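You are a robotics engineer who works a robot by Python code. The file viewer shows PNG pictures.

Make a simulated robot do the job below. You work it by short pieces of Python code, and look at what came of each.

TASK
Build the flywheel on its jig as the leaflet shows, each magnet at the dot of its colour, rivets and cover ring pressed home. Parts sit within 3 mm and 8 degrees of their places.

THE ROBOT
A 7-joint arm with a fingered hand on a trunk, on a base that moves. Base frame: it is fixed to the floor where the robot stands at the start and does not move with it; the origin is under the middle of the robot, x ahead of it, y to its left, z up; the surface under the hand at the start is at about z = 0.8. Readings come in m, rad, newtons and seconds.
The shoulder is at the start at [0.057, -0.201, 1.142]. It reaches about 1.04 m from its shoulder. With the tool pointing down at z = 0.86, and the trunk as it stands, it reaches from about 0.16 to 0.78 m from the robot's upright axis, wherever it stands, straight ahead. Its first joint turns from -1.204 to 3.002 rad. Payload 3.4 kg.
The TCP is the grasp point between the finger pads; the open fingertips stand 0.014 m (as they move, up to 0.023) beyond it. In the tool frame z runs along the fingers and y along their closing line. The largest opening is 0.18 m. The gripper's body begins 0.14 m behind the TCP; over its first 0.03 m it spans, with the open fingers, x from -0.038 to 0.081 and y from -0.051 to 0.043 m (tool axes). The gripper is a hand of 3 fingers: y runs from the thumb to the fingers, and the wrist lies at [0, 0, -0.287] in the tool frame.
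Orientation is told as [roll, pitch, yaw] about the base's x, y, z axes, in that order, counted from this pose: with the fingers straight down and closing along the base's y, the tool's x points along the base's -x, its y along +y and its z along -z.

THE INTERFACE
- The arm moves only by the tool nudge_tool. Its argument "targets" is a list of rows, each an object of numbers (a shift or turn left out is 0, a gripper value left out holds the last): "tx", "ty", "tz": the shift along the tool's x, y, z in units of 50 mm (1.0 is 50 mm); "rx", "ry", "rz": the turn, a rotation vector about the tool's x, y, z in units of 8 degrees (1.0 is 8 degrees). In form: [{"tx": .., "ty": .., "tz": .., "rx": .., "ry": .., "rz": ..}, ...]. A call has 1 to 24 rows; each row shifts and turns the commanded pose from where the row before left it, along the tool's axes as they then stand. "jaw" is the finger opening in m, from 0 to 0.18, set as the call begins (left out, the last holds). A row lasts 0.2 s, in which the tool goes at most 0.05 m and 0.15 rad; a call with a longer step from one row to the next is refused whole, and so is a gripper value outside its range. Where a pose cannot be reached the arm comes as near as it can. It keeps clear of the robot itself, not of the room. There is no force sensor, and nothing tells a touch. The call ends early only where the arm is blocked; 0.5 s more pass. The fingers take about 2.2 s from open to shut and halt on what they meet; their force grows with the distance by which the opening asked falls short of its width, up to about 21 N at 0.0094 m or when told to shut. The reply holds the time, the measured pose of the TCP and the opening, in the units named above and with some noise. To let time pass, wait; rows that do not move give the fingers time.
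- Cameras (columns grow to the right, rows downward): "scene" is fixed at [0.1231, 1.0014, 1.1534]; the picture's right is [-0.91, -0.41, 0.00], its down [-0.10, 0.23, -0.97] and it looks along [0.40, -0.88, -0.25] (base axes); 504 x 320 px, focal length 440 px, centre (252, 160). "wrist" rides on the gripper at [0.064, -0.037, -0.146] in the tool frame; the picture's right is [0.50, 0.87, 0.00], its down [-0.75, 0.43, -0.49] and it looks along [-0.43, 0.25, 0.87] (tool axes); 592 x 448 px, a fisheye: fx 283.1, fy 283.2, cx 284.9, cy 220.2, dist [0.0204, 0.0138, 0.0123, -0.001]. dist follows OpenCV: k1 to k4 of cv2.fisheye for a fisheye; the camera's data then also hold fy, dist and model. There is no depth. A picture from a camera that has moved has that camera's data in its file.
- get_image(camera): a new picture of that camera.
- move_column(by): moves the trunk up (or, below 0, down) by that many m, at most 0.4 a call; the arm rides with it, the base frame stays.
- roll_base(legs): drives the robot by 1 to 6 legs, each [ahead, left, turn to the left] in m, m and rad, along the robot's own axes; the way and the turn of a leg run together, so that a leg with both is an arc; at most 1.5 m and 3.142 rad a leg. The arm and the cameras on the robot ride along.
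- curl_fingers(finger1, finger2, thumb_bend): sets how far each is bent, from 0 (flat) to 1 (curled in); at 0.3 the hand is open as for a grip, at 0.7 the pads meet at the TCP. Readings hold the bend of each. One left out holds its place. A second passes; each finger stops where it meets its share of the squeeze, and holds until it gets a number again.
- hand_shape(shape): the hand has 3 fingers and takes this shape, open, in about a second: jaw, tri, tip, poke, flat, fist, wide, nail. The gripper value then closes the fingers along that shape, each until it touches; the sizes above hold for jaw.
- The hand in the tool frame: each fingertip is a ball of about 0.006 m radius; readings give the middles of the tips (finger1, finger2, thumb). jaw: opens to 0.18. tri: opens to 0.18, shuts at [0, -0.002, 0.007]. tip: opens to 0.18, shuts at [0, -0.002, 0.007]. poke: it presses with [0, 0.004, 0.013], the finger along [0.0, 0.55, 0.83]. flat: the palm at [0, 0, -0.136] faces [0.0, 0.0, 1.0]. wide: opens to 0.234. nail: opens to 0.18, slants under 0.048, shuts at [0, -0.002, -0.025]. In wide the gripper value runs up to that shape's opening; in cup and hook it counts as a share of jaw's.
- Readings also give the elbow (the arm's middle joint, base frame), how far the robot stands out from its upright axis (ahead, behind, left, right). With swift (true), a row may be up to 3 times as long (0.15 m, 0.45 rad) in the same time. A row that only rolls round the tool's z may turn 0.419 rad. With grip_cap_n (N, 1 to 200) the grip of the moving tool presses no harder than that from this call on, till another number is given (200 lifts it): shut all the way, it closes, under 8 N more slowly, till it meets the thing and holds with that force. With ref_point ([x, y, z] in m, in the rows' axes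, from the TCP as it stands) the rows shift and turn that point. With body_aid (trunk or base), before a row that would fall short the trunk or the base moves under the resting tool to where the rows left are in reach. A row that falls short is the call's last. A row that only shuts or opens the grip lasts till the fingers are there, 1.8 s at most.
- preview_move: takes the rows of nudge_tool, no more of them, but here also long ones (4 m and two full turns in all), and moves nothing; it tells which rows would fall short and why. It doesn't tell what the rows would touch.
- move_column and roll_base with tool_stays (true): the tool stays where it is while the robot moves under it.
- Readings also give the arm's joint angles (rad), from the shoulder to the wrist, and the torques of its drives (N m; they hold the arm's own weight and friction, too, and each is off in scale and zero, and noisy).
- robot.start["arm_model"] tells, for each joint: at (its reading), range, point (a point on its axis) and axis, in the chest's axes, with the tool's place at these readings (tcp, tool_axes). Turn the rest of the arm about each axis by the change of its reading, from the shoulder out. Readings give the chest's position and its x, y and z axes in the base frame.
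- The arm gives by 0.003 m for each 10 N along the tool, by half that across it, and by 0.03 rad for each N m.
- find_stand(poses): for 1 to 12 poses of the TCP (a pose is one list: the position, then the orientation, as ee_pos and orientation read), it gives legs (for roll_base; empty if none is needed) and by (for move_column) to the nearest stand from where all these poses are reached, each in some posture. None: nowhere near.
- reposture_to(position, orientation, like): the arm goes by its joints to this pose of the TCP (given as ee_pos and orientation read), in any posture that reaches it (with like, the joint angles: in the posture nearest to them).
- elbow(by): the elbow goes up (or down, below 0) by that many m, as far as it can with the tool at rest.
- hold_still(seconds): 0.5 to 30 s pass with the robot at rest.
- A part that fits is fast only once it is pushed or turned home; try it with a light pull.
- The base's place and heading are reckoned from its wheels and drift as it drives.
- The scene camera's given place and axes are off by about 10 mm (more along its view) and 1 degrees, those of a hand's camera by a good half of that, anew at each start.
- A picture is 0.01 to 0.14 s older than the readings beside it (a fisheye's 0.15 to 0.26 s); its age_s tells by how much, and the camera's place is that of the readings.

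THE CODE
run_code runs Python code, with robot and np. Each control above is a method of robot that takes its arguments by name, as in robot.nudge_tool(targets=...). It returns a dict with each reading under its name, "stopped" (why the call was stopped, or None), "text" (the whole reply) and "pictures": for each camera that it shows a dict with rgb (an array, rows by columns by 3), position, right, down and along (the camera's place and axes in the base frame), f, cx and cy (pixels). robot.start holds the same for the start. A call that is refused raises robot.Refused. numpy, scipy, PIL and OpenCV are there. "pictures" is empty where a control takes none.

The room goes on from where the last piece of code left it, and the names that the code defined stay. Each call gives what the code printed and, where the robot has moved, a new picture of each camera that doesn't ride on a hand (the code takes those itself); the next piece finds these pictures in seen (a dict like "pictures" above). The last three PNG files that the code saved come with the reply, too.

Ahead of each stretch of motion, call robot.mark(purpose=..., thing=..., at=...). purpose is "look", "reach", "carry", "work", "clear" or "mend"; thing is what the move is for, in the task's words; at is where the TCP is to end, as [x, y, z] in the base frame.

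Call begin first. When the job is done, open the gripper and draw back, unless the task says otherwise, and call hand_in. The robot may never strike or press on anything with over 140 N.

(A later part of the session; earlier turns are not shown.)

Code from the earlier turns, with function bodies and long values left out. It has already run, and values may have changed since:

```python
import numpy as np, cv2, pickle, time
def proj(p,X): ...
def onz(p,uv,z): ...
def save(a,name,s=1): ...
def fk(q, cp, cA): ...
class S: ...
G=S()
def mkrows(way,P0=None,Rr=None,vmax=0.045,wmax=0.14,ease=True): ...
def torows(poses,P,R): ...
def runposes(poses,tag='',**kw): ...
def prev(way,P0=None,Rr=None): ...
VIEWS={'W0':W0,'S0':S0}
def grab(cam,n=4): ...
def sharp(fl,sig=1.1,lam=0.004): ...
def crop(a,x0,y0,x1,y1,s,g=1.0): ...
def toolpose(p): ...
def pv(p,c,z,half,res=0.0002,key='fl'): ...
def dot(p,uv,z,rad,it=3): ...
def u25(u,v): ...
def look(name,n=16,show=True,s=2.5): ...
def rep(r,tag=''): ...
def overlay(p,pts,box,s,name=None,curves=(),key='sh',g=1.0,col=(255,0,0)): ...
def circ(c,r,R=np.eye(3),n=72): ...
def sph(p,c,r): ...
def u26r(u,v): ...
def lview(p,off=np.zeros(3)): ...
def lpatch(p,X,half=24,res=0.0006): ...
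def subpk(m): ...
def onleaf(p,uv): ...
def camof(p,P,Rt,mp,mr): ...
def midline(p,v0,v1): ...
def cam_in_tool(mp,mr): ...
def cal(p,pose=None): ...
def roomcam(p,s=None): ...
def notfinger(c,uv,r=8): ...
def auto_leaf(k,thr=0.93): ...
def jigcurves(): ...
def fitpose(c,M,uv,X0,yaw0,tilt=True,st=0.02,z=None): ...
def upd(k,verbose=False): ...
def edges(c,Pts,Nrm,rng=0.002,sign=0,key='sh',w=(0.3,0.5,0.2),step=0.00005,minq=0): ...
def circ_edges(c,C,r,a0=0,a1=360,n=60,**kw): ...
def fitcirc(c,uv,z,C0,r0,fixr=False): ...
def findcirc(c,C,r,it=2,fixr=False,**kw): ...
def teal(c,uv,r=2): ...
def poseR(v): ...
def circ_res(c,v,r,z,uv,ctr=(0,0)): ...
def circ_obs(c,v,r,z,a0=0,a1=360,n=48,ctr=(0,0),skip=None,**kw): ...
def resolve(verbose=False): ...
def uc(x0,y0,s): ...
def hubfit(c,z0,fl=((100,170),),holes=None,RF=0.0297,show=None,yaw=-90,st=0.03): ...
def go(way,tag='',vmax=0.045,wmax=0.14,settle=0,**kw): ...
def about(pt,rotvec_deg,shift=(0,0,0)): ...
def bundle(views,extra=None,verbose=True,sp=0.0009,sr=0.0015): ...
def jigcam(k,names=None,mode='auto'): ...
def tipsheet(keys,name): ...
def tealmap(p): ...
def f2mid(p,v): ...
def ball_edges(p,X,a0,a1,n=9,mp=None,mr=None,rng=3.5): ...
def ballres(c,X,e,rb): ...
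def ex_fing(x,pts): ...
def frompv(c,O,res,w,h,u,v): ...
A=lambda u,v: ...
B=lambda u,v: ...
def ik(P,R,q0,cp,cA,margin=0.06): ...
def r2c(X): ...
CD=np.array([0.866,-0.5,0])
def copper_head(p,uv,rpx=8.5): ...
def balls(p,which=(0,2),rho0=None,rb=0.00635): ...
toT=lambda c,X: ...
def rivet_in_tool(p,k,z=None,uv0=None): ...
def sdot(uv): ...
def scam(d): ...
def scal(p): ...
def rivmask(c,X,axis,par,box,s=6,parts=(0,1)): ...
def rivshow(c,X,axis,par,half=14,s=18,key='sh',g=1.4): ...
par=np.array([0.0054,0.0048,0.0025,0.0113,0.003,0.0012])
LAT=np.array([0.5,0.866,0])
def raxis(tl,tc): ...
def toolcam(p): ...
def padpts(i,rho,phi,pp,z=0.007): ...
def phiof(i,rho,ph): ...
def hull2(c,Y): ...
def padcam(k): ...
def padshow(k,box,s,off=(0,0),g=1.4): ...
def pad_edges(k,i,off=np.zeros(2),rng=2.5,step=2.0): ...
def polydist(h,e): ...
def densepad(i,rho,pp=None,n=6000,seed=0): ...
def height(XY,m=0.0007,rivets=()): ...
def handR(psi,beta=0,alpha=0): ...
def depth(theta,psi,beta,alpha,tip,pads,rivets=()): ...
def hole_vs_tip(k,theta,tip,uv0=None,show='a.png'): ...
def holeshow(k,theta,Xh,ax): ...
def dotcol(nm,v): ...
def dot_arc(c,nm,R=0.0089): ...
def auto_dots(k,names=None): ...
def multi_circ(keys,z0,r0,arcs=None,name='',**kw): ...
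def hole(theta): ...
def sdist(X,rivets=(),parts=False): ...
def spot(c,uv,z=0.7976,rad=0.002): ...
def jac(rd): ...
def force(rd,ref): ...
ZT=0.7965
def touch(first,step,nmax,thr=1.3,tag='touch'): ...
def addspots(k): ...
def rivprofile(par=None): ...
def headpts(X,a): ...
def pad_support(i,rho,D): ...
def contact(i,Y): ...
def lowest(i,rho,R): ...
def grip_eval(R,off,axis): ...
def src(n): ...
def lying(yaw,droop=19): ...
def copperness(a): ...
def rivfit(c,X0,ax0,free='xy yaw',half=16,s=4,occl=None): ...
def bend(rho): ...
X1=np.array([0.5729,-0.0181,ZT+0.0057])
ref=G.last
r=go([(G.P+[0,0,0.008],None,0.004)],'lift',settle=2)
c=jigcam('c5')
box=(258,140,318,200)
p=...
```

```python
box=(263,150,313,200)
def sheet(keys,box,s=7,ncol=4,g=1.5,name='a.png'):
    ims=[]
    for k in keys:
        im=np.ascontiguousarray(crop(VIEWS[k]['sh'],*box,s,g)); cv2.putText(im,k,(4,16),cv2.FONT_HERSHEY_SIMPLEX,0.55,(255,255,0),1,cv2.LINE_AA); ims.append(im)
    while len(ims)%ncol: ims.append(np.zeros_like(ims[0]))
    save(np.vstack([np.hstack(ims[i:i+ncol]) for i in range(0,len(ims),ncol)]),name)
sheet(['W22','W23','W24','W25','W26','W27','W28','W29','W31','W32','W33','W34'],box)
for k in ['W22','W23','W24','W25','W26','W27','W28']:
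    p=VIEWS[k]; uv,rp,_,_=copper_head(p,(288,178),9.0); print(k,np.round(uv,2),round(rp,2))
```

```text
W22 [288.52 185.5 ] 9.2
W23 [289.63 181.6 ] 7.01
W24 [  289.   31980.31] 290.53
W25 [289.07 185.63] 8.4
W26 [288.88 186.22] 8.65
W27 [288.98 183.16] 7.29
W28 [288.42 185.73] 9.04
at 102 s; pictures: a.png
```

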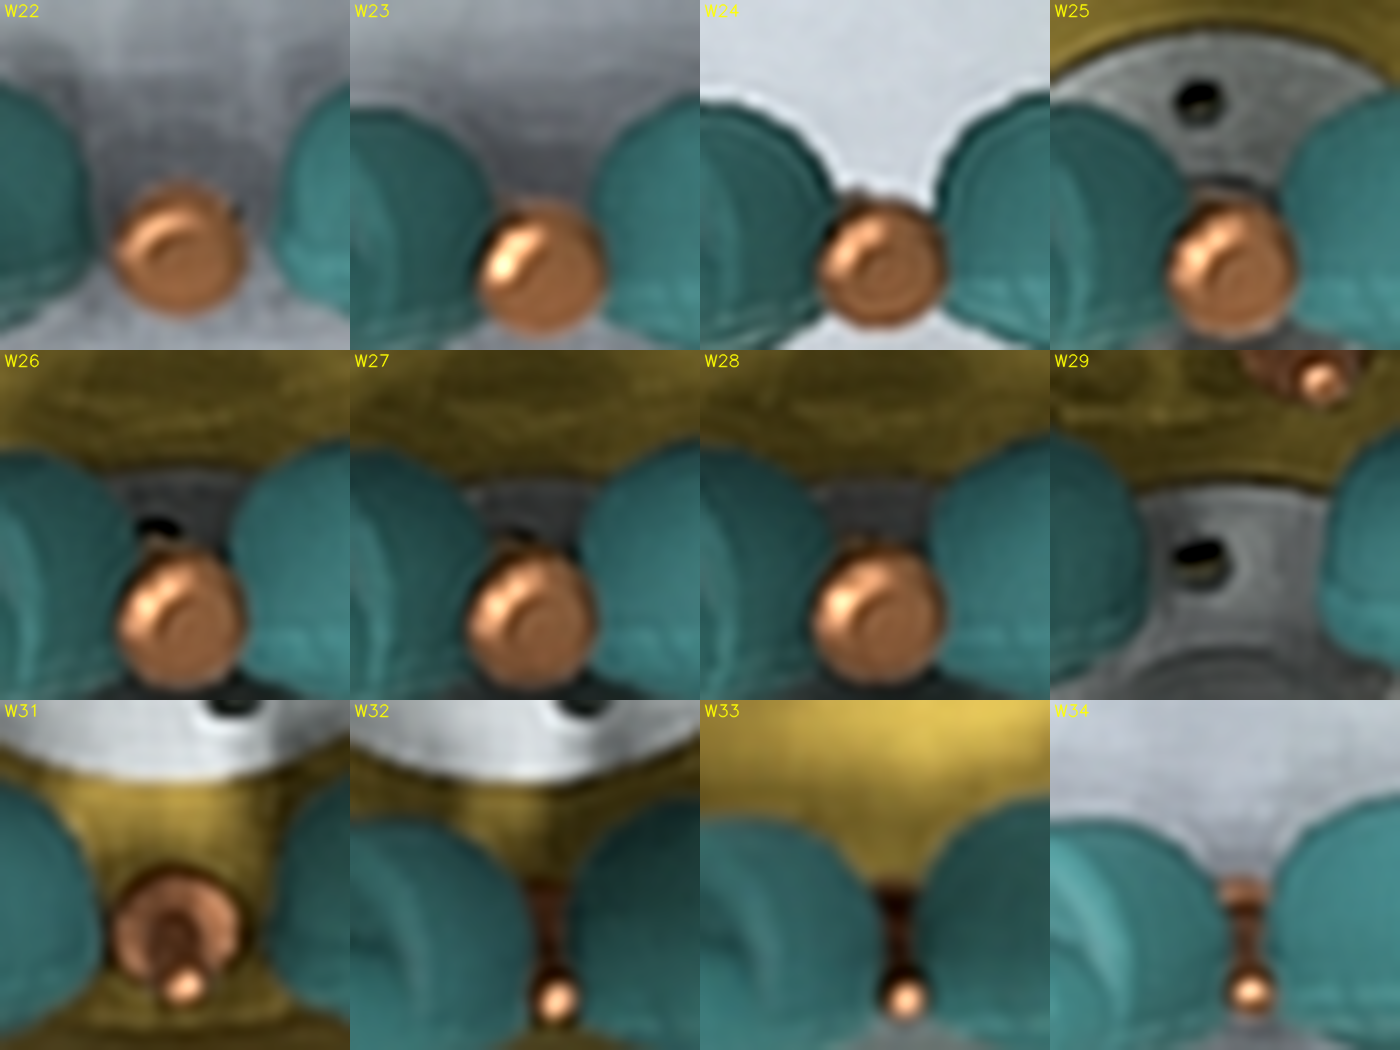

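```python
s_=grab('scene',24); s_['sh']=sharp(s_['fl'],0.8,0.01); sc=scal(s_)
save(crop(s_['sh'],215,135,365,215,9,1.3),'a.png')
c=G.cams['c5']; 
# rivet's pose now
best=None
def rivscore(c,X,ax,box,s=4,w=None):
    m,_=rivmask(c,X,ax,par,box,s); m=cv2.resize(cv2.GaussianBlur(m.astype(np.float32)/255,(0,0),0.8*s),(box[2]-box[0],box[3]-box[1]),interpolation=cv2.INTER_AREA); return m
def rivfit2(c,x0,mk,half=18,scale=None,prior=None):
    """fit parameters x (mk(x) -> head centre, axis) to the copper-coloured pixels; teal pixels are left out"""
    X,ax=mk(x0); uv=np.round(proj(c,X-np.array(ax)*0.004)).astype(int); box=(uv[0]-half,uv[1]-half,uv[0]+half,uv[1]+half)
    a=c['fl'][box[1]:box[3],box[0]:box[2]]; cop=(a[...,0]-a[...,2])/(a[...,0]+a[...,2]+8); tl=(a[...,1]-a[...,0])/(a[...,1]+a[...,0]+8)
    t=np.clip((cop+0.04)/0.26,0,1); w=1-cv2.dilate((tl>0.1).astype(np.uint8),np.ones((3,3),np.uint8))
    f=lambda x:np.r_[((rivscore(c,*mk(x),box)-t)*w).ravel(),[] if prior is None else prior(x)]
    from scipy.optimize import minimize
    sc_=np.array(scale,float); s=minimize(lambda y:np.sum(f(x0+y*sc_)**2),np.zeros(len(x0)),method='Powell',options=dict(xtol=0.02,ftol=1e-4))
    return x0+s.x*sc_,s.fun
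mkl=lambda x:(np.array([x[0],x[1],ZT+0.0057]),lying(x[2]))
for k in('c1','c2','c5'):
    x,fv=rivfit2(G.cams[k],np.array([0.5727,-0.0181,180]),mkl,scale=[0.001,0.001,3]); print(k,np.round(x,4),round(fv,1))
save(rivshow(c,*mkl(x),par,half=30,s=12),'b.png')
```

```text
c1 [ 5.727000e-01 -1.760000e-02  1.825142e+02] 7.2
c2 [ 5.728000e-01 -1.780000e-02  1.813084e+02] 6.5
c5 [ 5.728000e-01 -1.670000e-02  1.842397e+02] 7.4
at 102 s; pictures: a.png, b.png
```

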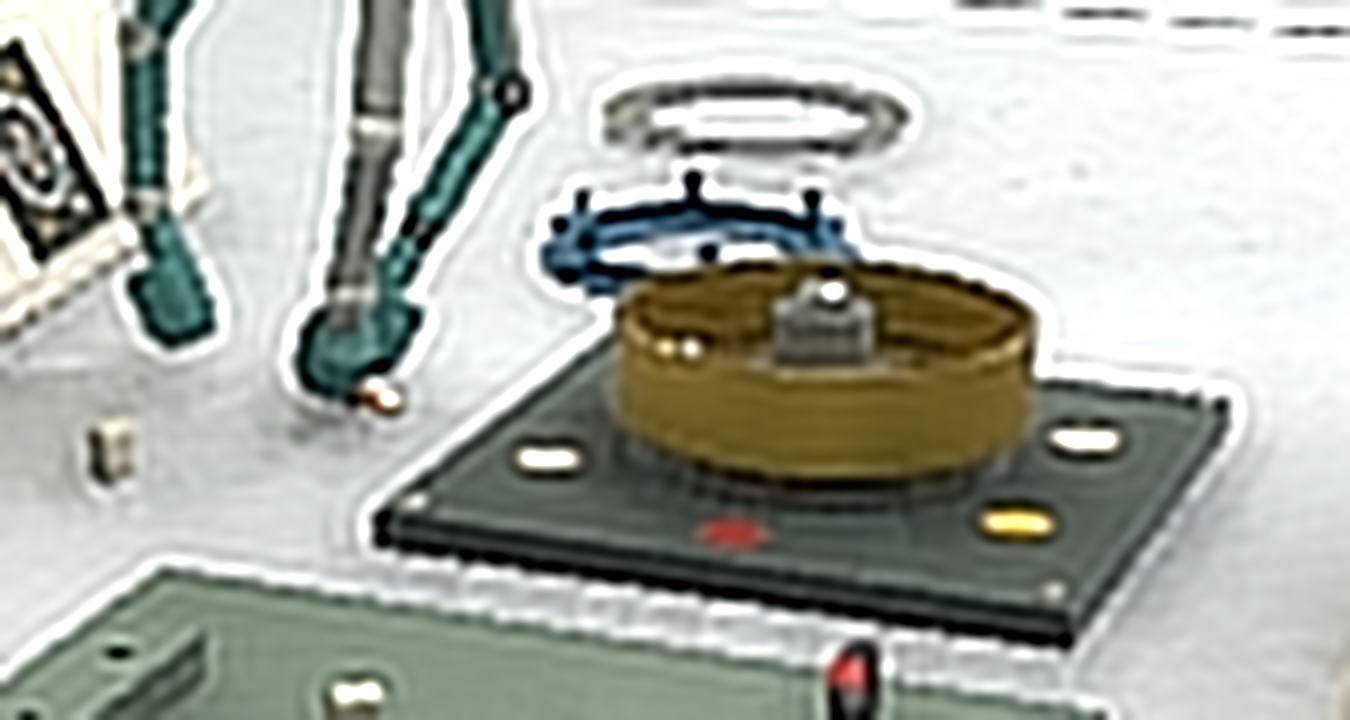

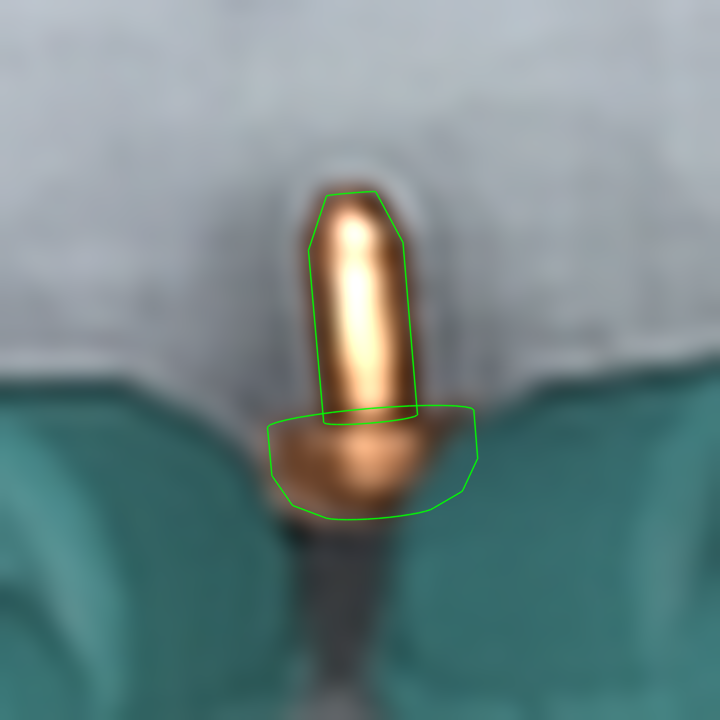

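```python
sc['sh']=sharp(s_['fl'],0.7,0.03)
X,ax=mkl(x)
ims=[]
for dz in(0,0.007):
    box=(240,165,275,192); im=np.ascontiguousarray(crop(sc['sh'],*box,20,1.1)); 
    Xc=X.copy()
    if dz:
        uv=proj(c,X); Xc=onz(c,uv,X[2]+dz)
    for q in rivmask(sc,Xc,ax,par,box,20)[1]: cv2.polylines(im,[np.round(q*16).astype(np.int32)],True,(255,0,0),1,cv2.LINE_AA,4)
    ims.append(im)
save(np.hstack(ims),'a.png')
P_,R_=c['tool']
print([ (np.round(proj(sc,P_+R_@np.array(t)),1)) for t in G.last['fingertips']])
```

```text
[array([251.2, 173.2]), array([237.1, 169.7]), array([253.9, 172.6])]
at 102 s; pictures: a.png
```

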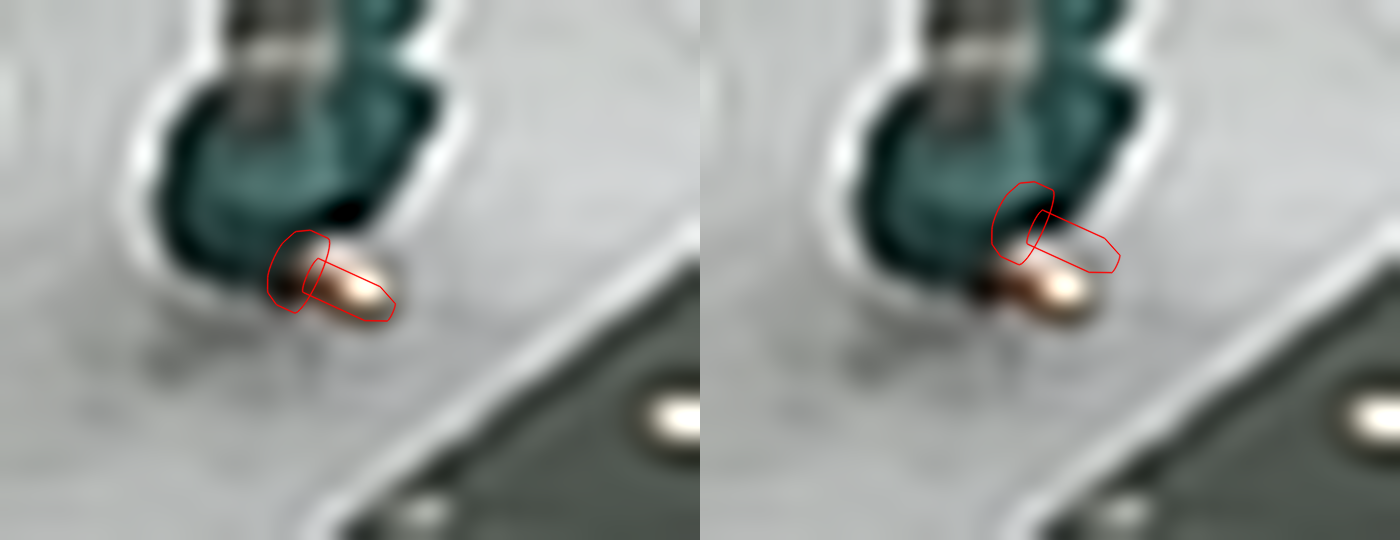

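```python
for a in('c1','c2','c3','c4','c5'): print(a,VIEWS[a]['read']['joint torques'],force(VIEWS[a]['read'],VIEWS['c1']['read']))
for a in('W21','W22','W23','W24','W31','W32','W33','W34','W35','W36','W37','W38','W39'): print(a,VIEWS[a]['read']['joint torques'],force(VIEWS[a]['read'],VIEWS['W21' if a<'W3' else 'W31' if a<'W34' else 'W34']['read']))
print(robot.start['text'][:3000])
print([k for k in robot.start])
```

```text
c1 [13.23, -2.55, 13.25, -0.22, -0.59, 0.18, 0.16] [-0. -0. -0.]
c2 [12.67, -2.56, 13.39, 0.17, -0.66, 0.19, 0.19] [-0.2 -0.   0.6]
c3 [13.17, -2.29, 13.32, -0.13, -0.61, 0.15, 0.18] [ 0.1  0.1 -0.1]
c4 [13.26, -2.17, 13.51, 0.1, -0.58, 0.15, 0.16] [ 0.3  0.  -0.4]
c5 [13.5, -2.47, 13.51, -0.1, -0.54, 0.1, 0.19] [ 0.5 -0.1 -0.8]
W21 [16.38, -2.03, 13.0, -0.54, -0.69, 0.18, 0.21] [-0. -0. -0.]
W22 [16.69, -1.92, 13.05, -0.66, -0.62, 0.09, 0.15] [ 0.4  0.1 -0.6]
W23 [16.45, -2.11, 13.0, -0.67, -0.61, 0.09, 0.15] [ 0.4 -0.  -0.3]
W24 [16.03, -2.26, 12.96, -1.09, -0.73, 0.19, 0.19] [-0.4  0.   0.5]
W31 [7.59, -2.69, 12.8, 0.8, -0.71, 0.11, 0.16] [-0. -0. -0.]
W32 [7.99, -2.93, 12.8, 0.44, -0.67, 0.09, 0.13] [ 0.  -0.1 -0.5]
W33 [7.85, -4.85, 13.23, -0.51, -0.57, -0.03, 0.15] [-0.  -0.8 -1.1]
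W34 [15.45, -2.23, 12.42, -0.36, -0.68, 0.17, 0.21] [-0. -0. -0.]
W35 [13.74, -2.5, 11.94, -1.06, -0.57, 0.14, 0.1] [-0.3  0.   2.5]
W36 [15.19, -2.47, 12.51, -0.53, -0.61, 0.08, 0.18] [ 0.2 -0.2  0.1]
W37 [13.53, -2.71, 12.6, -0.32, -0.5, -0.01, 0.15] [ 0.4 -0.5  1.9]
W38 [12.61, -2.17, 12.15, 0.02, -0.31, -0.16, 0.17] [ 1.1 -0.5  3. ]
W39 [13.03, -2.73, 13.16, 0.01, -0.58, 0.13, 0.14] [-0.2 -0.7  2.4]
clock: 0.0
ee_pos: [0.4653, -0.0452, 1.093]
orientation: [0.0, 0.0, -0.001]
gripper_width: 0.1798
shape: jaw
bend: [0.3, 0.3, 0.3]
fingertips: [[0.0835, 0.048, 0.007], [-0.0827, 0.0473, 0.0069], [-0.0002, -0.0954, 0.0072]]
joint angles: [1.878, 0.517, -1.065, 2.044, 2.019, -2.009, 0.099]
joint torques: [12.66, -1.82, 11.53, -2.31, -0.57, 0.08, 0.15]
elbow: [0.3972, -0.3657, 1.2179]
trunk travel left (down, up): [-0.25, 0.292]
robot x, y, heading: [-0.0028, 0.0002, -0.0]
stands out: [0.557, 0.255, 0.238, 0.449]
chest position: [0.0412, -0.0033, 1.1428]
chest axes: [[0.9919, 0.0004, -0.1272], [0.0, 1.0, 0.0032], [0.1272, -0.0032, 0.9919]]
['stopped', 'text', 'clock', 'ee_pos', 'orientation', 'gripper_width', 'shape', 'bend', 'fingertips', 'joint angles', 'joint torques', 'elbow', 'trunk travel left (down, up)', 'robot x, y, heading', 'stands out', 'chest position', 'chest axes', 'pictures', 'arm_model']
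at 102 s; pictures: none, as the robot has not moved
```

```python
r=robot.curl_fingers(finger1=bend(14.5),thumb_bend=bend(14.5)); rep(r,'open')
P0_=VIEWS['c2']['cmd'][0]+[0.0003,0.0010,0]
r=go([(P0_,None,0.004)],'down',settle=1); ref=r; print(force(r,VIEWS['c1']['read']))
for i in range(9):
    r=go([(G.P+[0,0,-0.0008],None)],'touch',settle=1); f=force(r,ref); print('  F',f,force(r,VIEWS['c1']['read']))
    if f[2]>1.3: break
p=look('c6',show=False); addspots('c6'); c=jigcam('c6'); print(np.round(c['tool'][0],4),G.P)
print({i:np.round(b*1e3,1) for i,b in balls(p).items()})
x,fv=rivfit2(c,x,mkl,scale=[0.001,0.001,3]); print(x)
save(rivshow(c,*mkl(x),par,half=40,s=10),'a.png')
```

```text
open t=102.4 pos=[ 0.5855 -0.0238  0.8261] err_mm=[1.7 1.6 2.3] rpy=[  6.6  -1.7 -29.7] rerr=[-0.08  0.23  0.42] w=0.0073 stop=None
   q [1.78, 1.033, -1.752, 1.497, 1.656, -1.351, -0.6] tips [[0.0113, 0.0072, 0.0071], [-0.0368, 0.0218, 0.008], [0.0001, -0.0123, 0.0079]] bend [0.67, 0.54, 0.68]
down t=103.5 pos=[ 0.5867 -0.0222  0.8178] err_mm=[2.6 2.2 2. ] rpy=[  6.6  -1.7 -29.7] rerr=[-0.08  0.23  0.42] w=0.0073 stop=None
   q [1.766, 1.031, -1.754, 1.499, 1.651, -1.337, -0.599] tips [[0.0113, 0.0072, 0.0071], [-0.0368, 0.0218, 0.008], [0.0001, -0.0123, 0.0079]] bend [0.67, 0.54, 0.68]
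[-0.2  0.4  0.5]
touch t=103.9 pos=[ 0.5847 -0.0235  0.8175] err_mm=[0.6 0.9 2.5] rpy=[  6.6  -1.7 -29.7] rerr=[-0.08  0.23  0.42] w=0.0073 stop=None
   q [1.765, 1.033, -1.754, 1.499, 1.649, -1.337, -0.599] tips [[0.0113, 0.0072, 0.0071], [-0.0368, 0.0218, 0.008], [0.0001, -0.0123, 0.0079]] bend [0.67, 0.54, 0.68]
  F [ 0.   0.1 -0.1] [-0.1  0.5  0.4]
touch t=104.9 pos=[ 0.5853 -0.0229  0.8149] err_mm=[1.2 1.5 0.7] rpy=[  6.6  -1.7 -29.7] rerr=[-0.08  0.23  0.42] w=0.008 stop=None
   q [1.763, 1.033, -1.754, 1.499, 1.649, -1.335, -0.599] tips [[0.0113, 0.0072, 0.0071], [-0.0368, 0.0218, 0.008], [0.0, -0.0129, 0.007]] bend [0.67, 0.54, 0.66]
  F [ 0.3 -0.1 -0.1] [0.2 0.3 0.4]
touch t=105.7 pos=[ 0.5858 -0.0233  0.815 ] err_mm=[1.7 1.1 1.6] rpy=[  6.6  -1.7 -29.7] rerr=[-0.16  0.21  0.42] w=0.0072 stop=None
   q [1.761, 1.03, -1.754, 1.494, 1.649, -1.335, -0.6] tips [[0.0113, 0.0072, 0.0071], [-0.0368, 0.0218, 0.008], [0.0, -0.0129, 0.007]] bend [0.67, 0.54, 0.67]
  F [-0.2 -0.7  1.5] [-0.4 -0.3  2. ]
c6 cam-tool [ 0.5851 -0.0213  0.8151] minus cmd [0.99 3.14 1.72] [-0.07  0.21  0.41]
c6 ['spB', 'L7', 'Yf', 'Wf'] d [ 0.2 -1.  -0.7] [-0.06  0.02 -0.05] res 0.29 tool-cmd [-1.2  5.   1. ]
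[ 0.5829 -0.0194  0.8144] [ 0.58406354 -0.02443609  0.81339678]
{0: array([11.6,  6.7,  7. ]), 2: array([ -0. , -13.8,   7. ])}
[ 5.72578081e-01 -1.80035752e-02  1.80129573e+02]
at 106 s; pictures: scene, a.png
```

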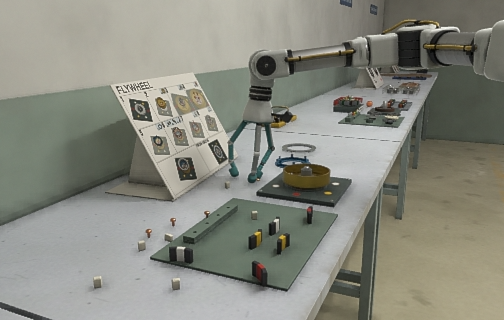

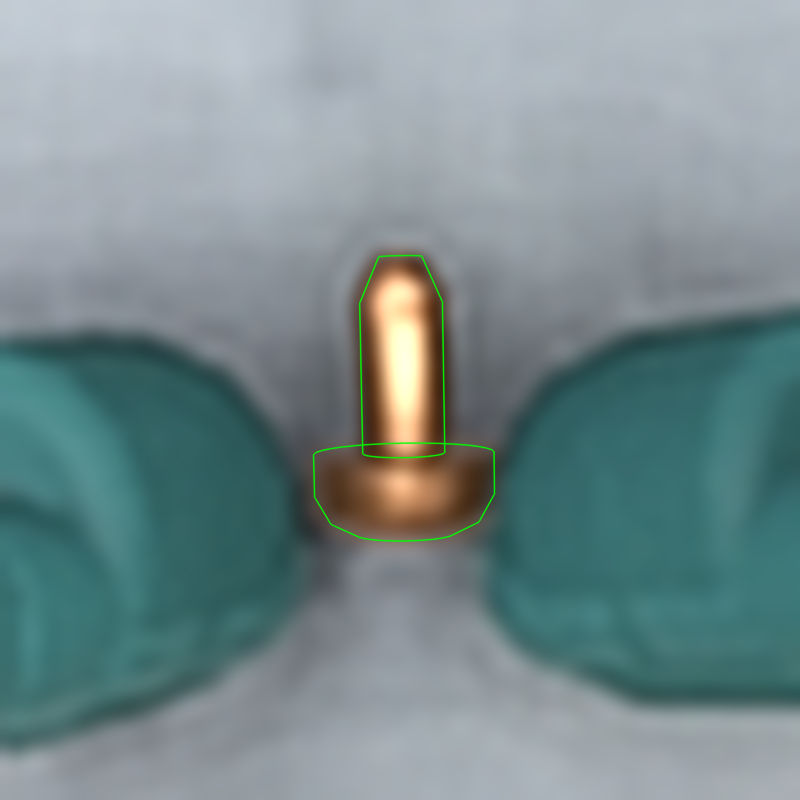

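```python
ref=VIEWS['c1']['read']
r=robot.curl_fingers(finger1=bend(9.4),thumb_bend=bend(9.6)); rep(r,'pinch'); print(force(r,ref))
p=look('c7',show=False); print({i:np.round(b*1e3,1) for i,b in balls(p).items()})
r=go([(G.P+[0,0,0.008],None,0.004)],'lift',settle=2)
p=look('c8',show=False); addspots('c8'); c=jigcam('c8'); print(np.round(c['tool'][0],4))
print({i:np.round(b*1e3,1) for i,b in balls(p).items()})
sheet(['c6','c7','c8'],(258,140,318,200),8,3,1.4)
```

```text
pinch t=107.1 pos=[ 0.5859 -0.0217  0.8152] err_mm=[1.8 2.7 1.8] rpy=[  6.6  -1.8 -29.7] rerr=[-0.14  0.14  0.37] w=0.0 stop=None
   q [1.761, 1.03, -1.754, 1.496, 1.649, -1.333, -0.6] tips [[0.0078, 0.0054, 0.0075], [-0.0368, 0.0218, 0.008], [0.0004, -0.0081, 0.0069]] bend [0.69, 0.54, 0.69]
[ 0.5  0.4 -0.3]
c7 cam-tool [ 0.5851 -0.021   0.8147] minus cmd [1.03 3.46 1.26] [-0.03  0.19  0.42]
{0: array([7.9, 4.6, 7. ]), 2: array([-0. , -8.8,  7. ])}
lift t=108.2 pos=[ 0.5857 -0.0214  0.8238] err_mm=[1.6 3.  2.4] rpy=[  6.6  -1.8 -29.7] rerr=[-0.14  0.14  0.37] w=0.0003 stop=None
   q [1.77, 1.033, -1.745, 1.497, 1.653, -1.349, -0.599] tips [[0.0087, 0.0039, 0.0068], [-0.0368, 0.0218, 0.008], [-0.0001, -0.0096, 0.0068]] bend [0.69, 0.54, 0.69]
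c8 cam-tool [ 0.5853 -0.0215  0.8221] minus cmd [1.24 2.93 0.75] [-0.04  0.2   0.35]
c8 ['spB', 'L7', 'Yf', 'Wf'] d [-0.  -0.6 -1. ] [0.01 0.   0.02] res 0.2 tool-cmd [-1.1  5.1 -0.2]
[ 0.583  -0.0193  0.8212]
{0: array([8. , 4.6, 7. ]), 2: array([ -0., -10.,   7.])}
at 108 s; pictures: scene, a.png
```

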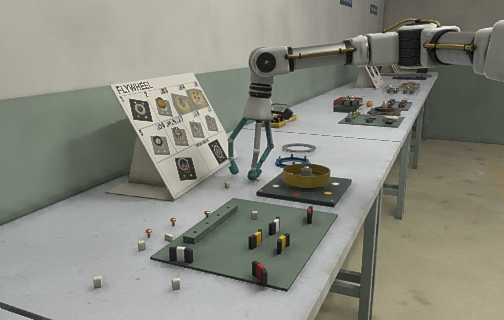

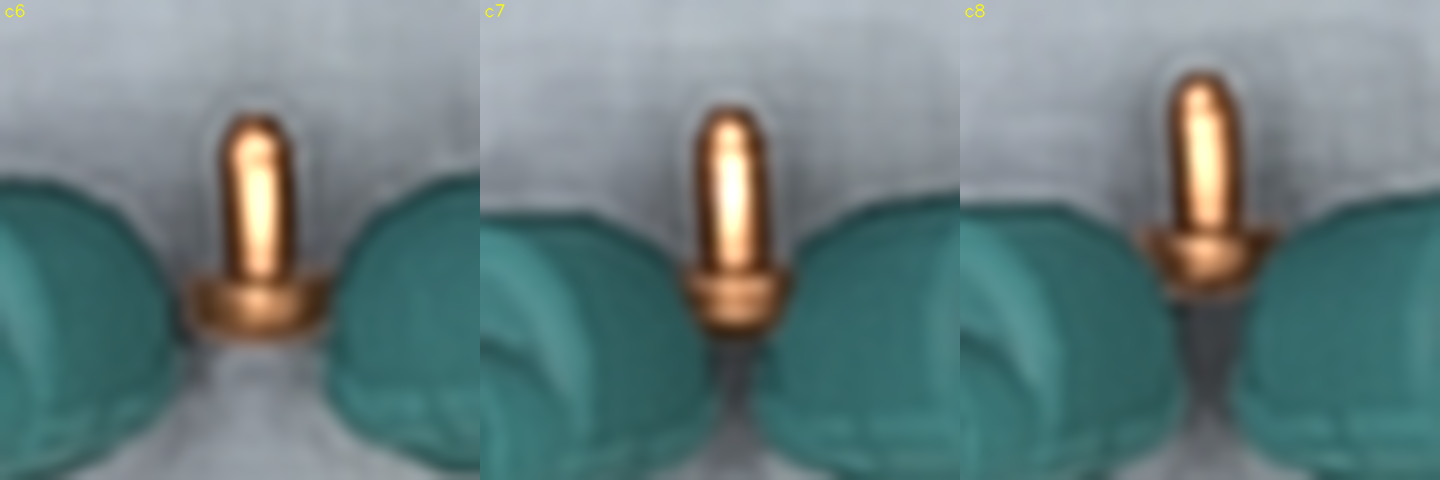

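```python
for i,(tag,P,R,rd) in enumerate(G.log):
    if rd['clock']<50: continue
    J=jac(rd)[:3]
    print(i,tag,rd['clock'],np.round(P,4),'dz',round((rd['ee_pos'][2]-P[2])*1e3,1),rd['joint torques'],[ (round(float(np.hypot(*t[:2]))*1e3,1),round(t[2]*1e3,1)) for t in (rd['fingertips'][0],rd['fingertips'][2])])
print(np.round(jac(G.last)[:3],3))
```

```text
21 over r1 50.7 [0.6125 0.1676 0.839 ] dz 0.9 [16.78, -2.59, 13.3, -0.76, -0.69, 0.09, 0.22] [(41.5, 7.4), (40.5, 8.4)]
22 curl 52.0 [0.6125 0.1676 0.839 ] dz 0.9 [16.52, -2.26, 12.98, -1.04, -0.61, 0.09, 0.17] [(26.2, 8.4), (24.3, 8.3)]
23 down 53.4 [0.6114 0.1641 0.8178] dz 1.1 [16.38, -2.03, 13.0, -0.54, -0.69, 0.18, 0.21] [(19.9, 8.7), (20.1, 7.6)]
24 curl 54.3 [0.6114 0.1641 0.8178] dz 1.2 [16.69, -1.92, 13.05, -0.66, -0.62, 0.09, 0.15] [(15.4, 7.3), (15.4, 7.1)]
25 pinch 55.5 [0.6114 0.1641 0.8178] dz 1.2 [16.45, -2.11, 13.0, -0.67, -0.61, 0.09, 0.15] [(11.9, 8.1), (10.0, 6.7)]
26 lift 57.7 [0.6114 0.1641 0.8778] dz 1.1 [16.03, -2.26, 12.96, -1.09, -0.73, 0.19, 0.19] [(10.6, 7.1), (10.6, 7.3)]
27 over hole 60.4 [0.4149 0.0029 0.8738] dz 0.9 [6.1, -5.13, 12.94, 0.22, -0.71, 0.17, 0.21] [(10.6, 7.1), (10.6, 7.3)]
28 near hole 61.9 [0.4156 0.0037 0.8518] dz 2.2 [6.3, -5.06, 13.04, -0.16, -0.77, 0.24, 0.12] [(10.6, 7.1), (10.6, 7.3)]
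29 into hole 63.2 [0.4162 0.0033 0.8455] dz 1.2 [6.22, -4.88, 13.08, 0.03, -0.69, 0.25, 0.14] [(10.6, 7.1), (10.6, 7.3)]
30 deeper 64.6 [0.4164 0.0036 0.8435] dz 4.2 [5.12, -4.37, 11.02, 0.13, -0.28, -0.15, 0.14] [(10.3, 7.6), (10.6, 7.3)]
31 ease 65.8 [0.4164 0.0036 0.8444] dz 3.2 [5.06, -4.98, 11.43, 1.06, -0.35, 0.23, 0.22] [(12.9, 7.6), (10.6, 7.3)]
32 release 67.2 [0.4164 0.0036 0.8444] dz 3.6 [5.03, -4.61, 10.89, 0.18, -0.05, -0.37, 0.13] [(15.7, 6.7), (15.0, 7.3)]
33 over fallen 72.5 [0.4038 0.0308 0.8892] dz 1.6 [7.59, -4.02, 13.36, 0.11, -0.72, -0.02, 0.11] [(15.7, 6.7), (16.2, 8.1)]
34 over fallen 74.1 [0.4025 0.0335 0.8742] dz 0.8 [7.74, -3.11, 13.16, 0.42, -0.56, 0.16, 0.15] [(15.7, 6.7), (14.7, 8.0)]
35 down 75.7 [0.4014 0.0343 0.8444] dz 1.5 [7.59, -2.69, 12.8, 0.8, -0.71, 0.11, 0.16] [(15.7, 6.7), (14.7, 8.0)]
36 pinch 77.1 [0.4014 0.0343 0.8444] dz 1.5 [7.94, -2.88, 12.95, 0.45, -0.65, 0.06, 0.14] [(9.0, 9.3), (7.0, 7.9)]
37 wait 77.7 [0.4014 0.0343 0.8444] dz 1.5 [7.99, -2.93, 12.8, 0.44, -0.67, 0.09, 0.13] [(9.0, 9.3), (7.0, 7.9)]
38 lift 79.4 [0.4019 0.0335 0.8884] dz 1.7 [7.85, -4.85, 13.23, -0.51, -0.57, -0.03, 0.15] [(9.0, 9.3), (7.0, 7.9)]
39 to bench 83.9 [ 0.6048 -0.0254  0.8232] dz 2.7 [15.45, -2.23, 12.42, -0.36, -0.68, 0.17, 0.21] [(9.0, 9.3), (7.0, 7.9)]
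40 touch 84.7 [ 0.6048 -0.0254  0.818 ] dz 2.5 [14.9, -2.64, 12.45, -1.09, -0.68, 0.2, 0.12] [(9.0, 9.3), (7.0, 7.9)]
41 touch 85.3 [ 0.6048 -0.0254  0.817 ] dz 1.5 [14.94, -1.89, 12.25, -0.27, -0.66, 0.18, 0.2] [(9.0, 9.3), (7.0, 7.9)]
42 touch 85.7 [ 0.6048 -0.0254  0.816 ] dz 2.1 [13.74, -2.5, 11.94, -1.06, -0.57, 0.14, 0.1] [(9.0, 8.3), (7.0, 7.9)]
43 open 87.7 [ 0.6048 -0.0254  0.819 ] dz 2.5 [15.19, -2.47, 12.51, -0.53, -0.61, 0.08, 0.18] [(20.6, 7.1), (21.2, 7.9)]
44 push 90.7 [ 0.5758 -0.025   0.8187] dz 2.3 [13.53, -2.71, 12.6, -0.32, -0.5, -0.01, 0.15] [(20.6, 7.1), (21.2, 7.9)]
45 push 92.7 [ 0.5598 -0.025   0.8222] dz 2.7 [12.61, -2.17, 12.15, 0.02, -0.31, -0.16, 0.17] [(20.6, 7.1), (21.2, 7.9)]
46 roll 95.2 [ 0.5538 -0.025   0.8292] dz 2.1 [13.03, -2.73, 13.16, 0.01, -0.58, 0.13, 0.14] [(20.6, 7.1), (21.2, 7.9)]
47 over 96.6 [ 0.5835 -0.0248  0.8182] dz 2.6 [12.78, -2.05, 13.65, 0.3, -0.7, 0.24, 0.2] [(20.6, 7.1), (21.2, 7.9)]
48 curl 98.0 [ 0.5835 -0.0248  0.8182] dz 2.6 [13.23, -2.55, 13.25, -0.22, -0.59, 0.18, 0.16] [(16.7, 6.9), (13.2, 8.3)]
49 down 98.8 [ 0.5838 -0.0254  0.8158] dz 2.5 [12.67, -2.56, 13.39, 0.17, -0.66, 0.19, 0.19] [(16.7, 6.9), (13.2, 8.3)]
50 pinch 99.7 [ 0.5838 -0.0254  0.8158] dz 2.4 [13.17, -2.29, 13.32, -0.13, -0.61, 0.15, 0.18] [(12.0, 7.4), (8.7, 8.2)]
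51 pinch 100.6 [ 0.5838 -0.0254  0.8158] dz 2.4 [13.26, -2.17, 13.51, 0.1, -0.58, 0.15, 0.16] [(9.1, 7.1), (8.7, 8.2)]
52 lift 101.5 [ 0.5838 -0.0254  0.8238] dz 2.2 [13.5, -2.47, 13.51, -0.1, -0.54, 0.1, 0.19] [(9.1, 7.0), (8.7, 8.2)]
53 open 102.4 [ 0.5838 -0.0254  0.8238] dz 2.3 [13.14, -2.59, 13.24, 0.07, -0.65, 0.17, 0.17] [(13.4, 7.1), (12.3, 7.9)]
54 down 103.5 [ 0.5841 -0.0244  0.8158] dz 2.0 [12.85, -1.86, 13.26, 0.21, -0.7, 0.24, 0.19] [(13.4, 7.1), (12.3, 7.9)]
55 touch 103.9 [ 0.5841 -0.0244  0.815 ] dz 2.5 [12.87, -1.81, 13.32, -0.32, -0.63, 0.23, 0.15] [(13.4, 7.1), (12.3, 7.9)]
56 touch 104.9 [ 0.5841 -0.0244  0.8142] dz 0.7 [12.85, -1.72, 13.17, 0.05, -0.55, 0.22, 0.16] [(13.4, 7.1), (12.9, 7.0)]
57 touch 105.7 [ 0.5841 -0.0244  0.8134] dz 1.6 [12.1, -2.68, 12.66, -0.04, -0.43, 0.27, 0.15] [(13.4, 7.1), (12.9, 7.0)]
58 pinch 107.1 [ 0.5841 -0.0244  0.8134] dz 1.8 [13.3, -1.76, 13.11, -0.14, -0.58, 0.11, 0.17] [(9.5, 7.5), (8.1, 6.9)]
59 lift 108.2 [ 0.5841 -0.0244  0.8214] dz 2.4 [13.62, -2.74, 13.38, -0.07, -0.59, 0.15, 0.14] [(9.5, 6.8), (9.6, 6.8)]
[[ 0.313 -0.222  0.277 -0.12  -0.131  0.257  0.   ]
 [-0.001 -0.584  0.182  0.407  0.251  0.124  0.   ]
 [ 0.609 -0.018  0.41  -0.026 -0.055  0.033  0.   ]]
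at 108 s; pictures: none, as the robot has not moved
```

```python
c=G.cams['c8']; x,fv=rivfit2(c,x,mkl,scale=[0.001,0.001,3]); print(x)
r=robot.curl_fingers(finger1=bend(17.5),thumb_bend=bend(17.5)); rep(r,'open')
X1=np.array([x[0],x[1],ZT+0.0057]); off=G.R@(CD*0.007+np.array([0,0,0.009])); T=X1-off; print(T)
Pc=np.r_[T[:2]-[-0.0011,0.0051],0.8150]
r=go([(Pc,None,0.004)],'down',settle=1); ref=r
for i in range(8):
    r=go([(G.P+[0,0,-0.0012],None)],'touch',settle=1); f=force(r,ref); print('  F',f,r['joint torques'],G.P[2])
    if f[2]>3.5: break
p=look('c9',show=False); addspots('c9'); c=jigcam('c9'); print(np.round(c['tool'][0],4),G.P)
print({i:np.round(b*1e3,1) for i,b in balls(p).items()})
x,fv=rivfit2(c,x,mkl,scale=[0.001,0.001,3]); print(x)
save(rivshow(c,*mkl(x),par,half=40,s=10),'a.png')
```

```text
[ 5.71838435e-01 -1.80351058e-02  1.80635669e+02]
open t=109.2 pos=[ 0.5859 -0.0213  0.8239] err_mm=[1.8 3.1 2.5] rpy=[  6.6  -1.8 -29.7] rerr=[-0.14  0.14  0.37] w=0.015 stop=None
   q [1.77, 1.031, -1.745, 1.497, 1.653, -1.349, -0.599] tips [[0.0145, 0.0085, 0.0073], [-0.0368, 0.0218, 0.008], [-0.0002, -0.0179, 0.006]] bend [0.65, 0.54, 0.65]
[ 0.57802828 -0.01884503  0.81174084]
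down t=110.1 pos=[ 0.5813 -0.0218  0.8181] err_mm=[2.2 2.1 3.1] rpy=[  6.6  -1.8 -29.7] rerr=[-0.14  0.14  0.37] w=0.0153 stop=None
   q [1.761, 1.045, -1.749, 1.522, 1.642, -1.339, -0.588] tips [[0.0145, 0.0085, 0.0073], [-0.0368, 0.0218, 0.008], [-0.0002, -0.0179, 0.006]] bend [0.65, 0.54, 0.65]
touch t=110.9 pos=[ 0.5817 -0.0222  0.8177] err_mm=[2.6 1.7 3.9] rpy=[  6.5  -1.7 -29.8] rerr=[-0.21  0.24  0.31] w=0.0153 stop=None
   q [1.759, 1.042, -1.747, 1.517, 1.642, -1.339, -0.59] tips [[0.0145, 0.0085, 0.0073], [-0.0368, 0.0218, 0.008], [0.0001, -0.0164, 0.0087]] bend [0.65, 0.54, 0.66]
  F [-0.2 -0.7  1.8] [12.02, -2.84, 12.32, -0.25, -0.37, 0.25, 0.15] 0.8138
touch t=111.9 pos=[ 0.5818 -0.0205  0.8164] err_mm=[2.7 3.4 3.8] rpy=[  6.9  -2.  -29.7] rerr=[-0.05 -0.18  0.43] w=0.0145 stop=None
   q [1.758, 1.049, -1.747, 1.525, 1.639, -1.33, -0.588] tips [[0.0145, 0.0085, 0.0073], [-0.0368, 0.0218, 0.008], [-0.0003, -0.0151, 0.0071]] bend [0.65, 0.54, 0.65]
  F [ 0.4 -1.4  2.5] [11.62, -2.52, 11.75, 0.69, -0.01, 0.31, 0.21] 0.8126
touch t=113.0 pos=[ 0.583  -0.0203  0.8165] err_mm=[3.9 3.6 5.1] rpy=[  6.9  -2.  -29.7] rerr=[-0.05 -0.18  0.37] w=0.0153 stop=None
   q [1.756, 1.045, -1.745, 1.52, 1.641, -1.33, -0.588] tips [[0.0145, 0.0085, 0.0073], [-0.0368, 0.0218, 0.008], [0.0003, -0.017, 0.0077]] bend [0.65, 0.54, 0.64]
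  F [-0.2  1.1  4.6] [10.5, -1.33, 10.62, -0.74, -0.58, 0.04, 0.11] 0.8114
c9 cam-tool [ 0.5817 -0.0196  0.814 ] minus cmd [2.59 4.36 2.62] [-0.08 -0.06  0.36]
c9 ['spB', 'L7', 'Yf', 'Wf'] d [-0.8 -0.5  0.1] [ 0.05 -0.03 -0.  ] res 0.14 tool-cmd [-0.5  6.7  2.7]
[ 0.5786 -0.0173  0.8141] [ 0.57912828 -0.02394503  0.8114    ]
{0: array([15.1,  8.7,  7. ]), 2: array([ -0. , -17.1,   7. ])}
[ 5.71844989e-01 -1.81436277e-02  1.80640145e+02]
at 113 s; pictures: scene, a.png
```

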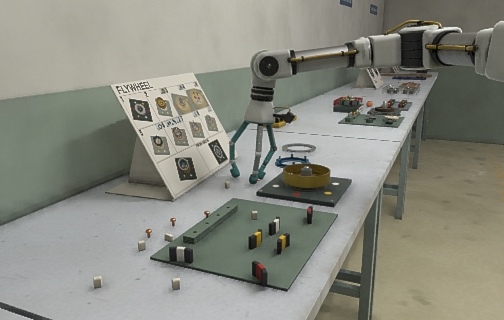

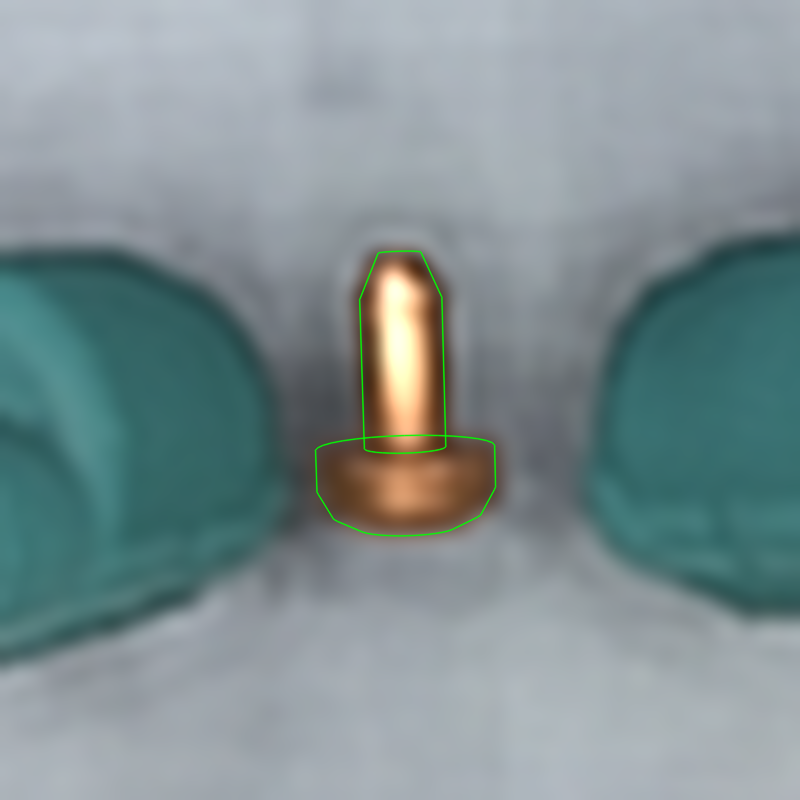

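```python
P_,R_=c['tool']; X1=np.array([x[0],x[1],ZT+0.0057]); Xt=R_.T@(X1-P_); print('head in tool: cam',Xt@CD*1e3,'lat',Xt@LAT*1e3,'z',Xt[2]*1e3)
dx=-(Xt@CD-0.0062)
r=go([(G.P+[dx,0,0.002],None,0.003)],'ease',settle=1); print(force(r,ref))
r=robot.curl_fingers(finger1=bend(9.8),thumb_bend=bend(10.0)); rep(r,'pinch'); print(force(r,ref))
p=look('c10',show=False); print({i:np.round(b*1e3,1) for i,b in balls(p).items()})
sheet(['c9','c10'],(258,140,318,200),10,2,1.4)
```

```text
head in tool: cam 7.77083872820587 lat -1.8398781424784814 z 11.171990391302154
ease t=114.0 pos=[ 0.5798 -0.0197  0.8162] err_mm=[2.2 4.2 2.8] rpy=[  7.   -1.9 -29.7] rerr=[ 0.08 -0.18  0.38] w=0.0166 stop=None
   q [1.758, 1.052, -1.744, 1.531, 1.639, -1.33, -0.586] tips [[0.0145, 0.0085, 0.0073], [-0.0368, 0.0218, 0.008], [-0.0005, -0.0191, 0.0066]] bend [0.65, 0.54, 0.65]
[0.9 0.4 3.1]
pinch t=115.5 pos=[ 0.5812 -0.0202  0.8169] err_mm=[3.6 3.7 3.5] rpy=[  6.9  -1.9 -29.7] rerr=[-0.02 -0.13  0.37] w=0.0039 stop=None
   q [1.758, 1.052, -1.745, 1.531, 1.637, -1.332, -0.586] tips [[0.0089, 0.0069, 0.0086], [-0.0368, 0.0218, 0.008], [-0.0003, -0.0099, 0.0085]] bend [0.68, 0.54, 0.69]
[ 0.2 -1.3  3. ]
c10 cam-tool [ 0.5786 -0.0201  0.8154] minus cmd [1.   3.83 2.01] [-0.01 -0.17  0.5 ]
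{0: array([10.1,  5.8,  7. ]), 2: array([ -0. , -10.3,   7. ])}
at 115 s; pictures: scene, a.png
```

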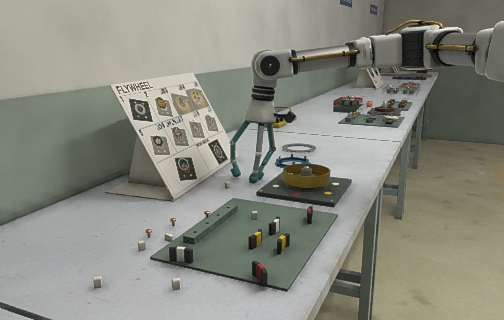

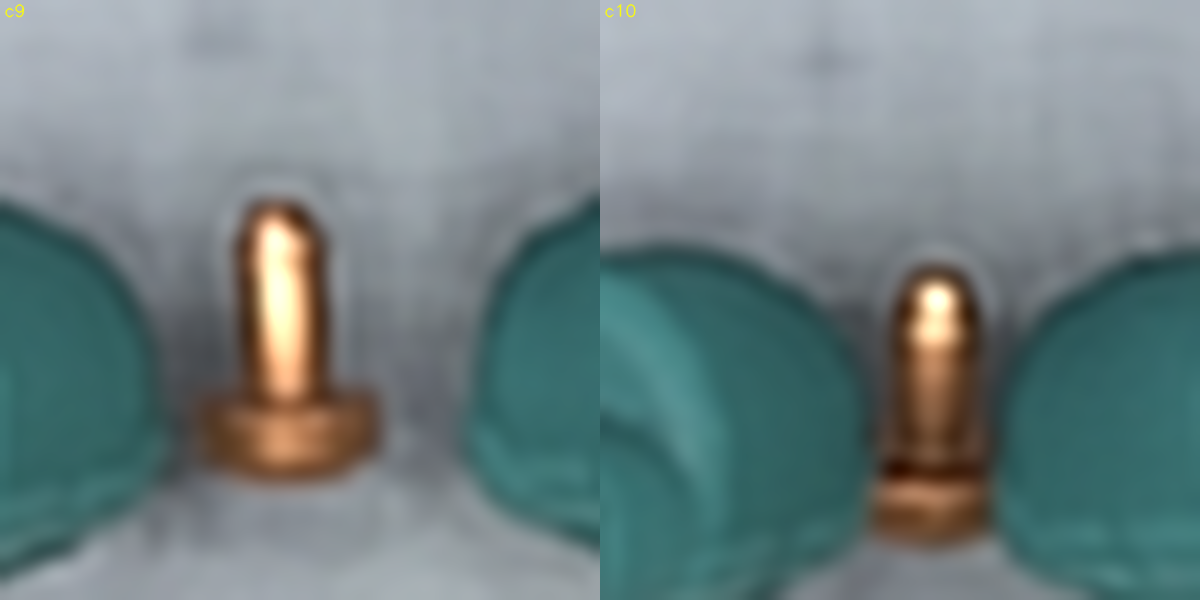

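```python
r=go([(G.P+[0,0,0.009],None,0.003)],'lift',settle=2)
p=look('c11',show=False); addspots('c11'); c=jigcam('c11'); print(np.round(c['tool'][0],4))
print({i:np.round(b*1e3,1) for i,b in balls(p).items()})
sheet(['c9','c10','c11'],(258,140,318,200),8,3,1.4)
s_=grab('scene',16); s_['sh']=sharp(s_['fl'],0.7,0.03); save(crop(s_['sh'],232,160,280,192,20,1.1),'b.png')
```

```text
lift t=116.8 pos=[ 0.5803 -0.0194  0.8246] err_mm=[2.7 4.5 2.2] rpy=[  6.9  -1.8 -29.9] rerr=[ 0.08 -0.06  0.2 ] w=0.0039 stop=None
   q [1.766, 1.056, -1.737, 1.534, 1.642, -1.347, -0.583] tips [[0.0115, 0.0057, 0.0088], [-0.0368, 0.0218, 0.008], [-0.0003, -0.0099, 0.0085]] bend [0.67, 0.54, 0.69]
c11 cam-tool [ 0.5802 -0.0208  0.8235] minus cmd [2.64 3.17 1.07] [ 0.13 -0.26  0.36]
c11 ['spB', 'L7', 'Yf', 'Wf'] d [-0.9  0.6 -0.7] [0.01 0.03 0.02] res 0.22 tool-cmd [-0.6  6.6  0.4]
[ 0.577  -0.0174  0.8228]
{0: array([11. ,  6.3,  7. ]), 2: array([ -0. , -10.5,   7. ])}
at 117 s; pictures: scene, a.png, b.png
```

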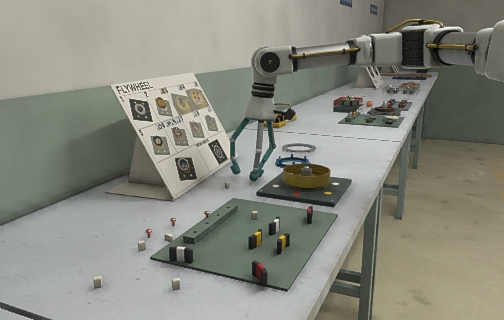

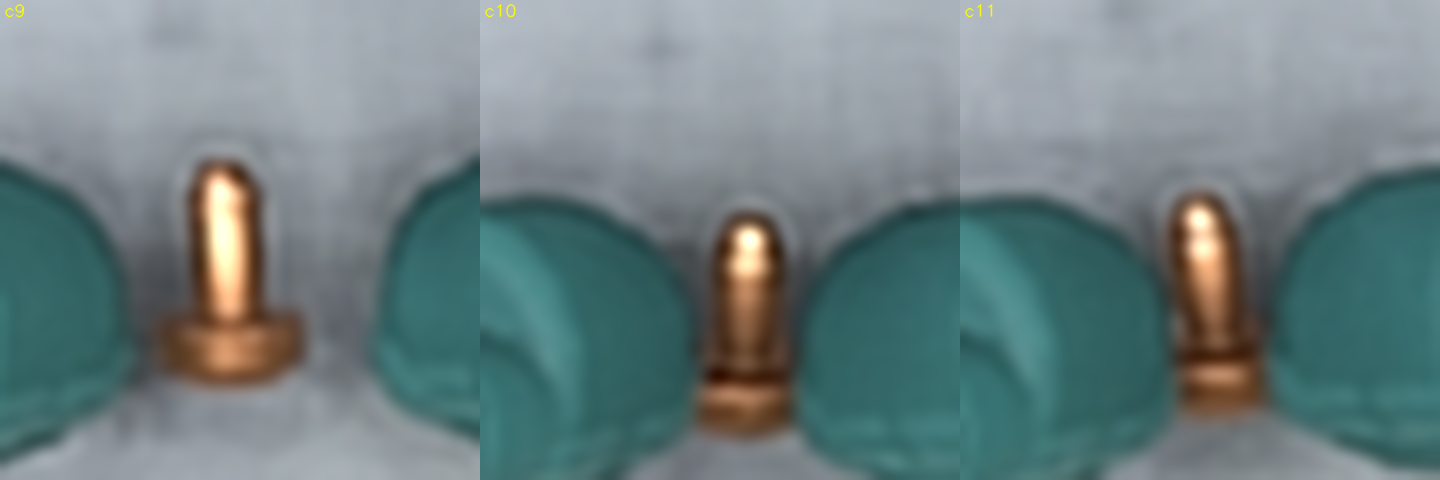

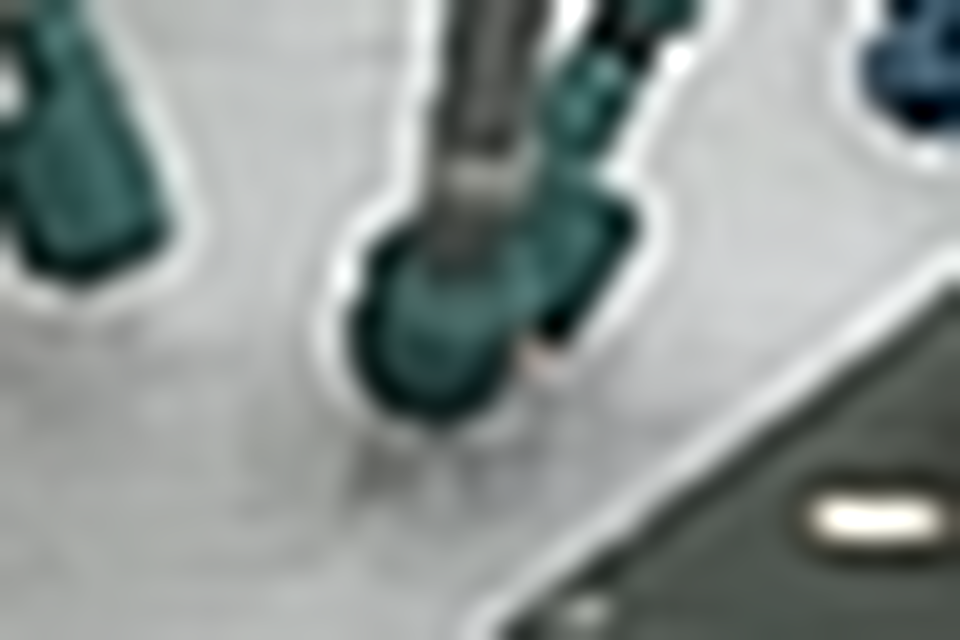

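```python
import time
time.sleep(3.0)
p=look('c12',show=False)
sheet(['c10','c11','c12'],(268,155,308,200),11,3,1.5)
EXT={0:0.0,1:0.0,2:0.0}
def tax(droop,yaw=0):
    d=(CD*np.cos(np.radians(yaw))+LAT*np.sin(np.radians(yaw)))*np.cos(np.radians(droop))+np.array([0,0,np.sin(np.radians(droop))]); return -d
for k,z in(('c9',0.0112),('c10',0.0118),('c11',0.012),('c12',0.012)):
    ct=toolcam(VIEWS[k])
    mk=lambda v:(CD*v[0]+LAT*v[1]+np.array([0,0,z]),tax(v[2],v[3]))
    v,fv=rivfit2(ct,np.array([0.0075 if k=='c9' else 0.003,-0.001,8,-3.]),mk,scale=[0.001,0.001,5,3]); print(k,np.round(v*[1e3,1e3,1,1],1),round(fv,1))
```

```text
c12 cam-tool [ 0.5802 -0.0208  0.8235] minus cmd [2.64 3.17 1.07] [ 0.13 -0.26  0.36]
c9 [ 7.8 -1.8  8.2 -2.3] 5.7
c10 [ 4.2  1.2 -7.1 -0.1] 6.2
c11 [ 5.3  0.8  0.1 -8.8] 6.3
c12 [ 5.6  0.2 -6.4 -4.9] 7.4
at 117 s; pictures: a.png
```

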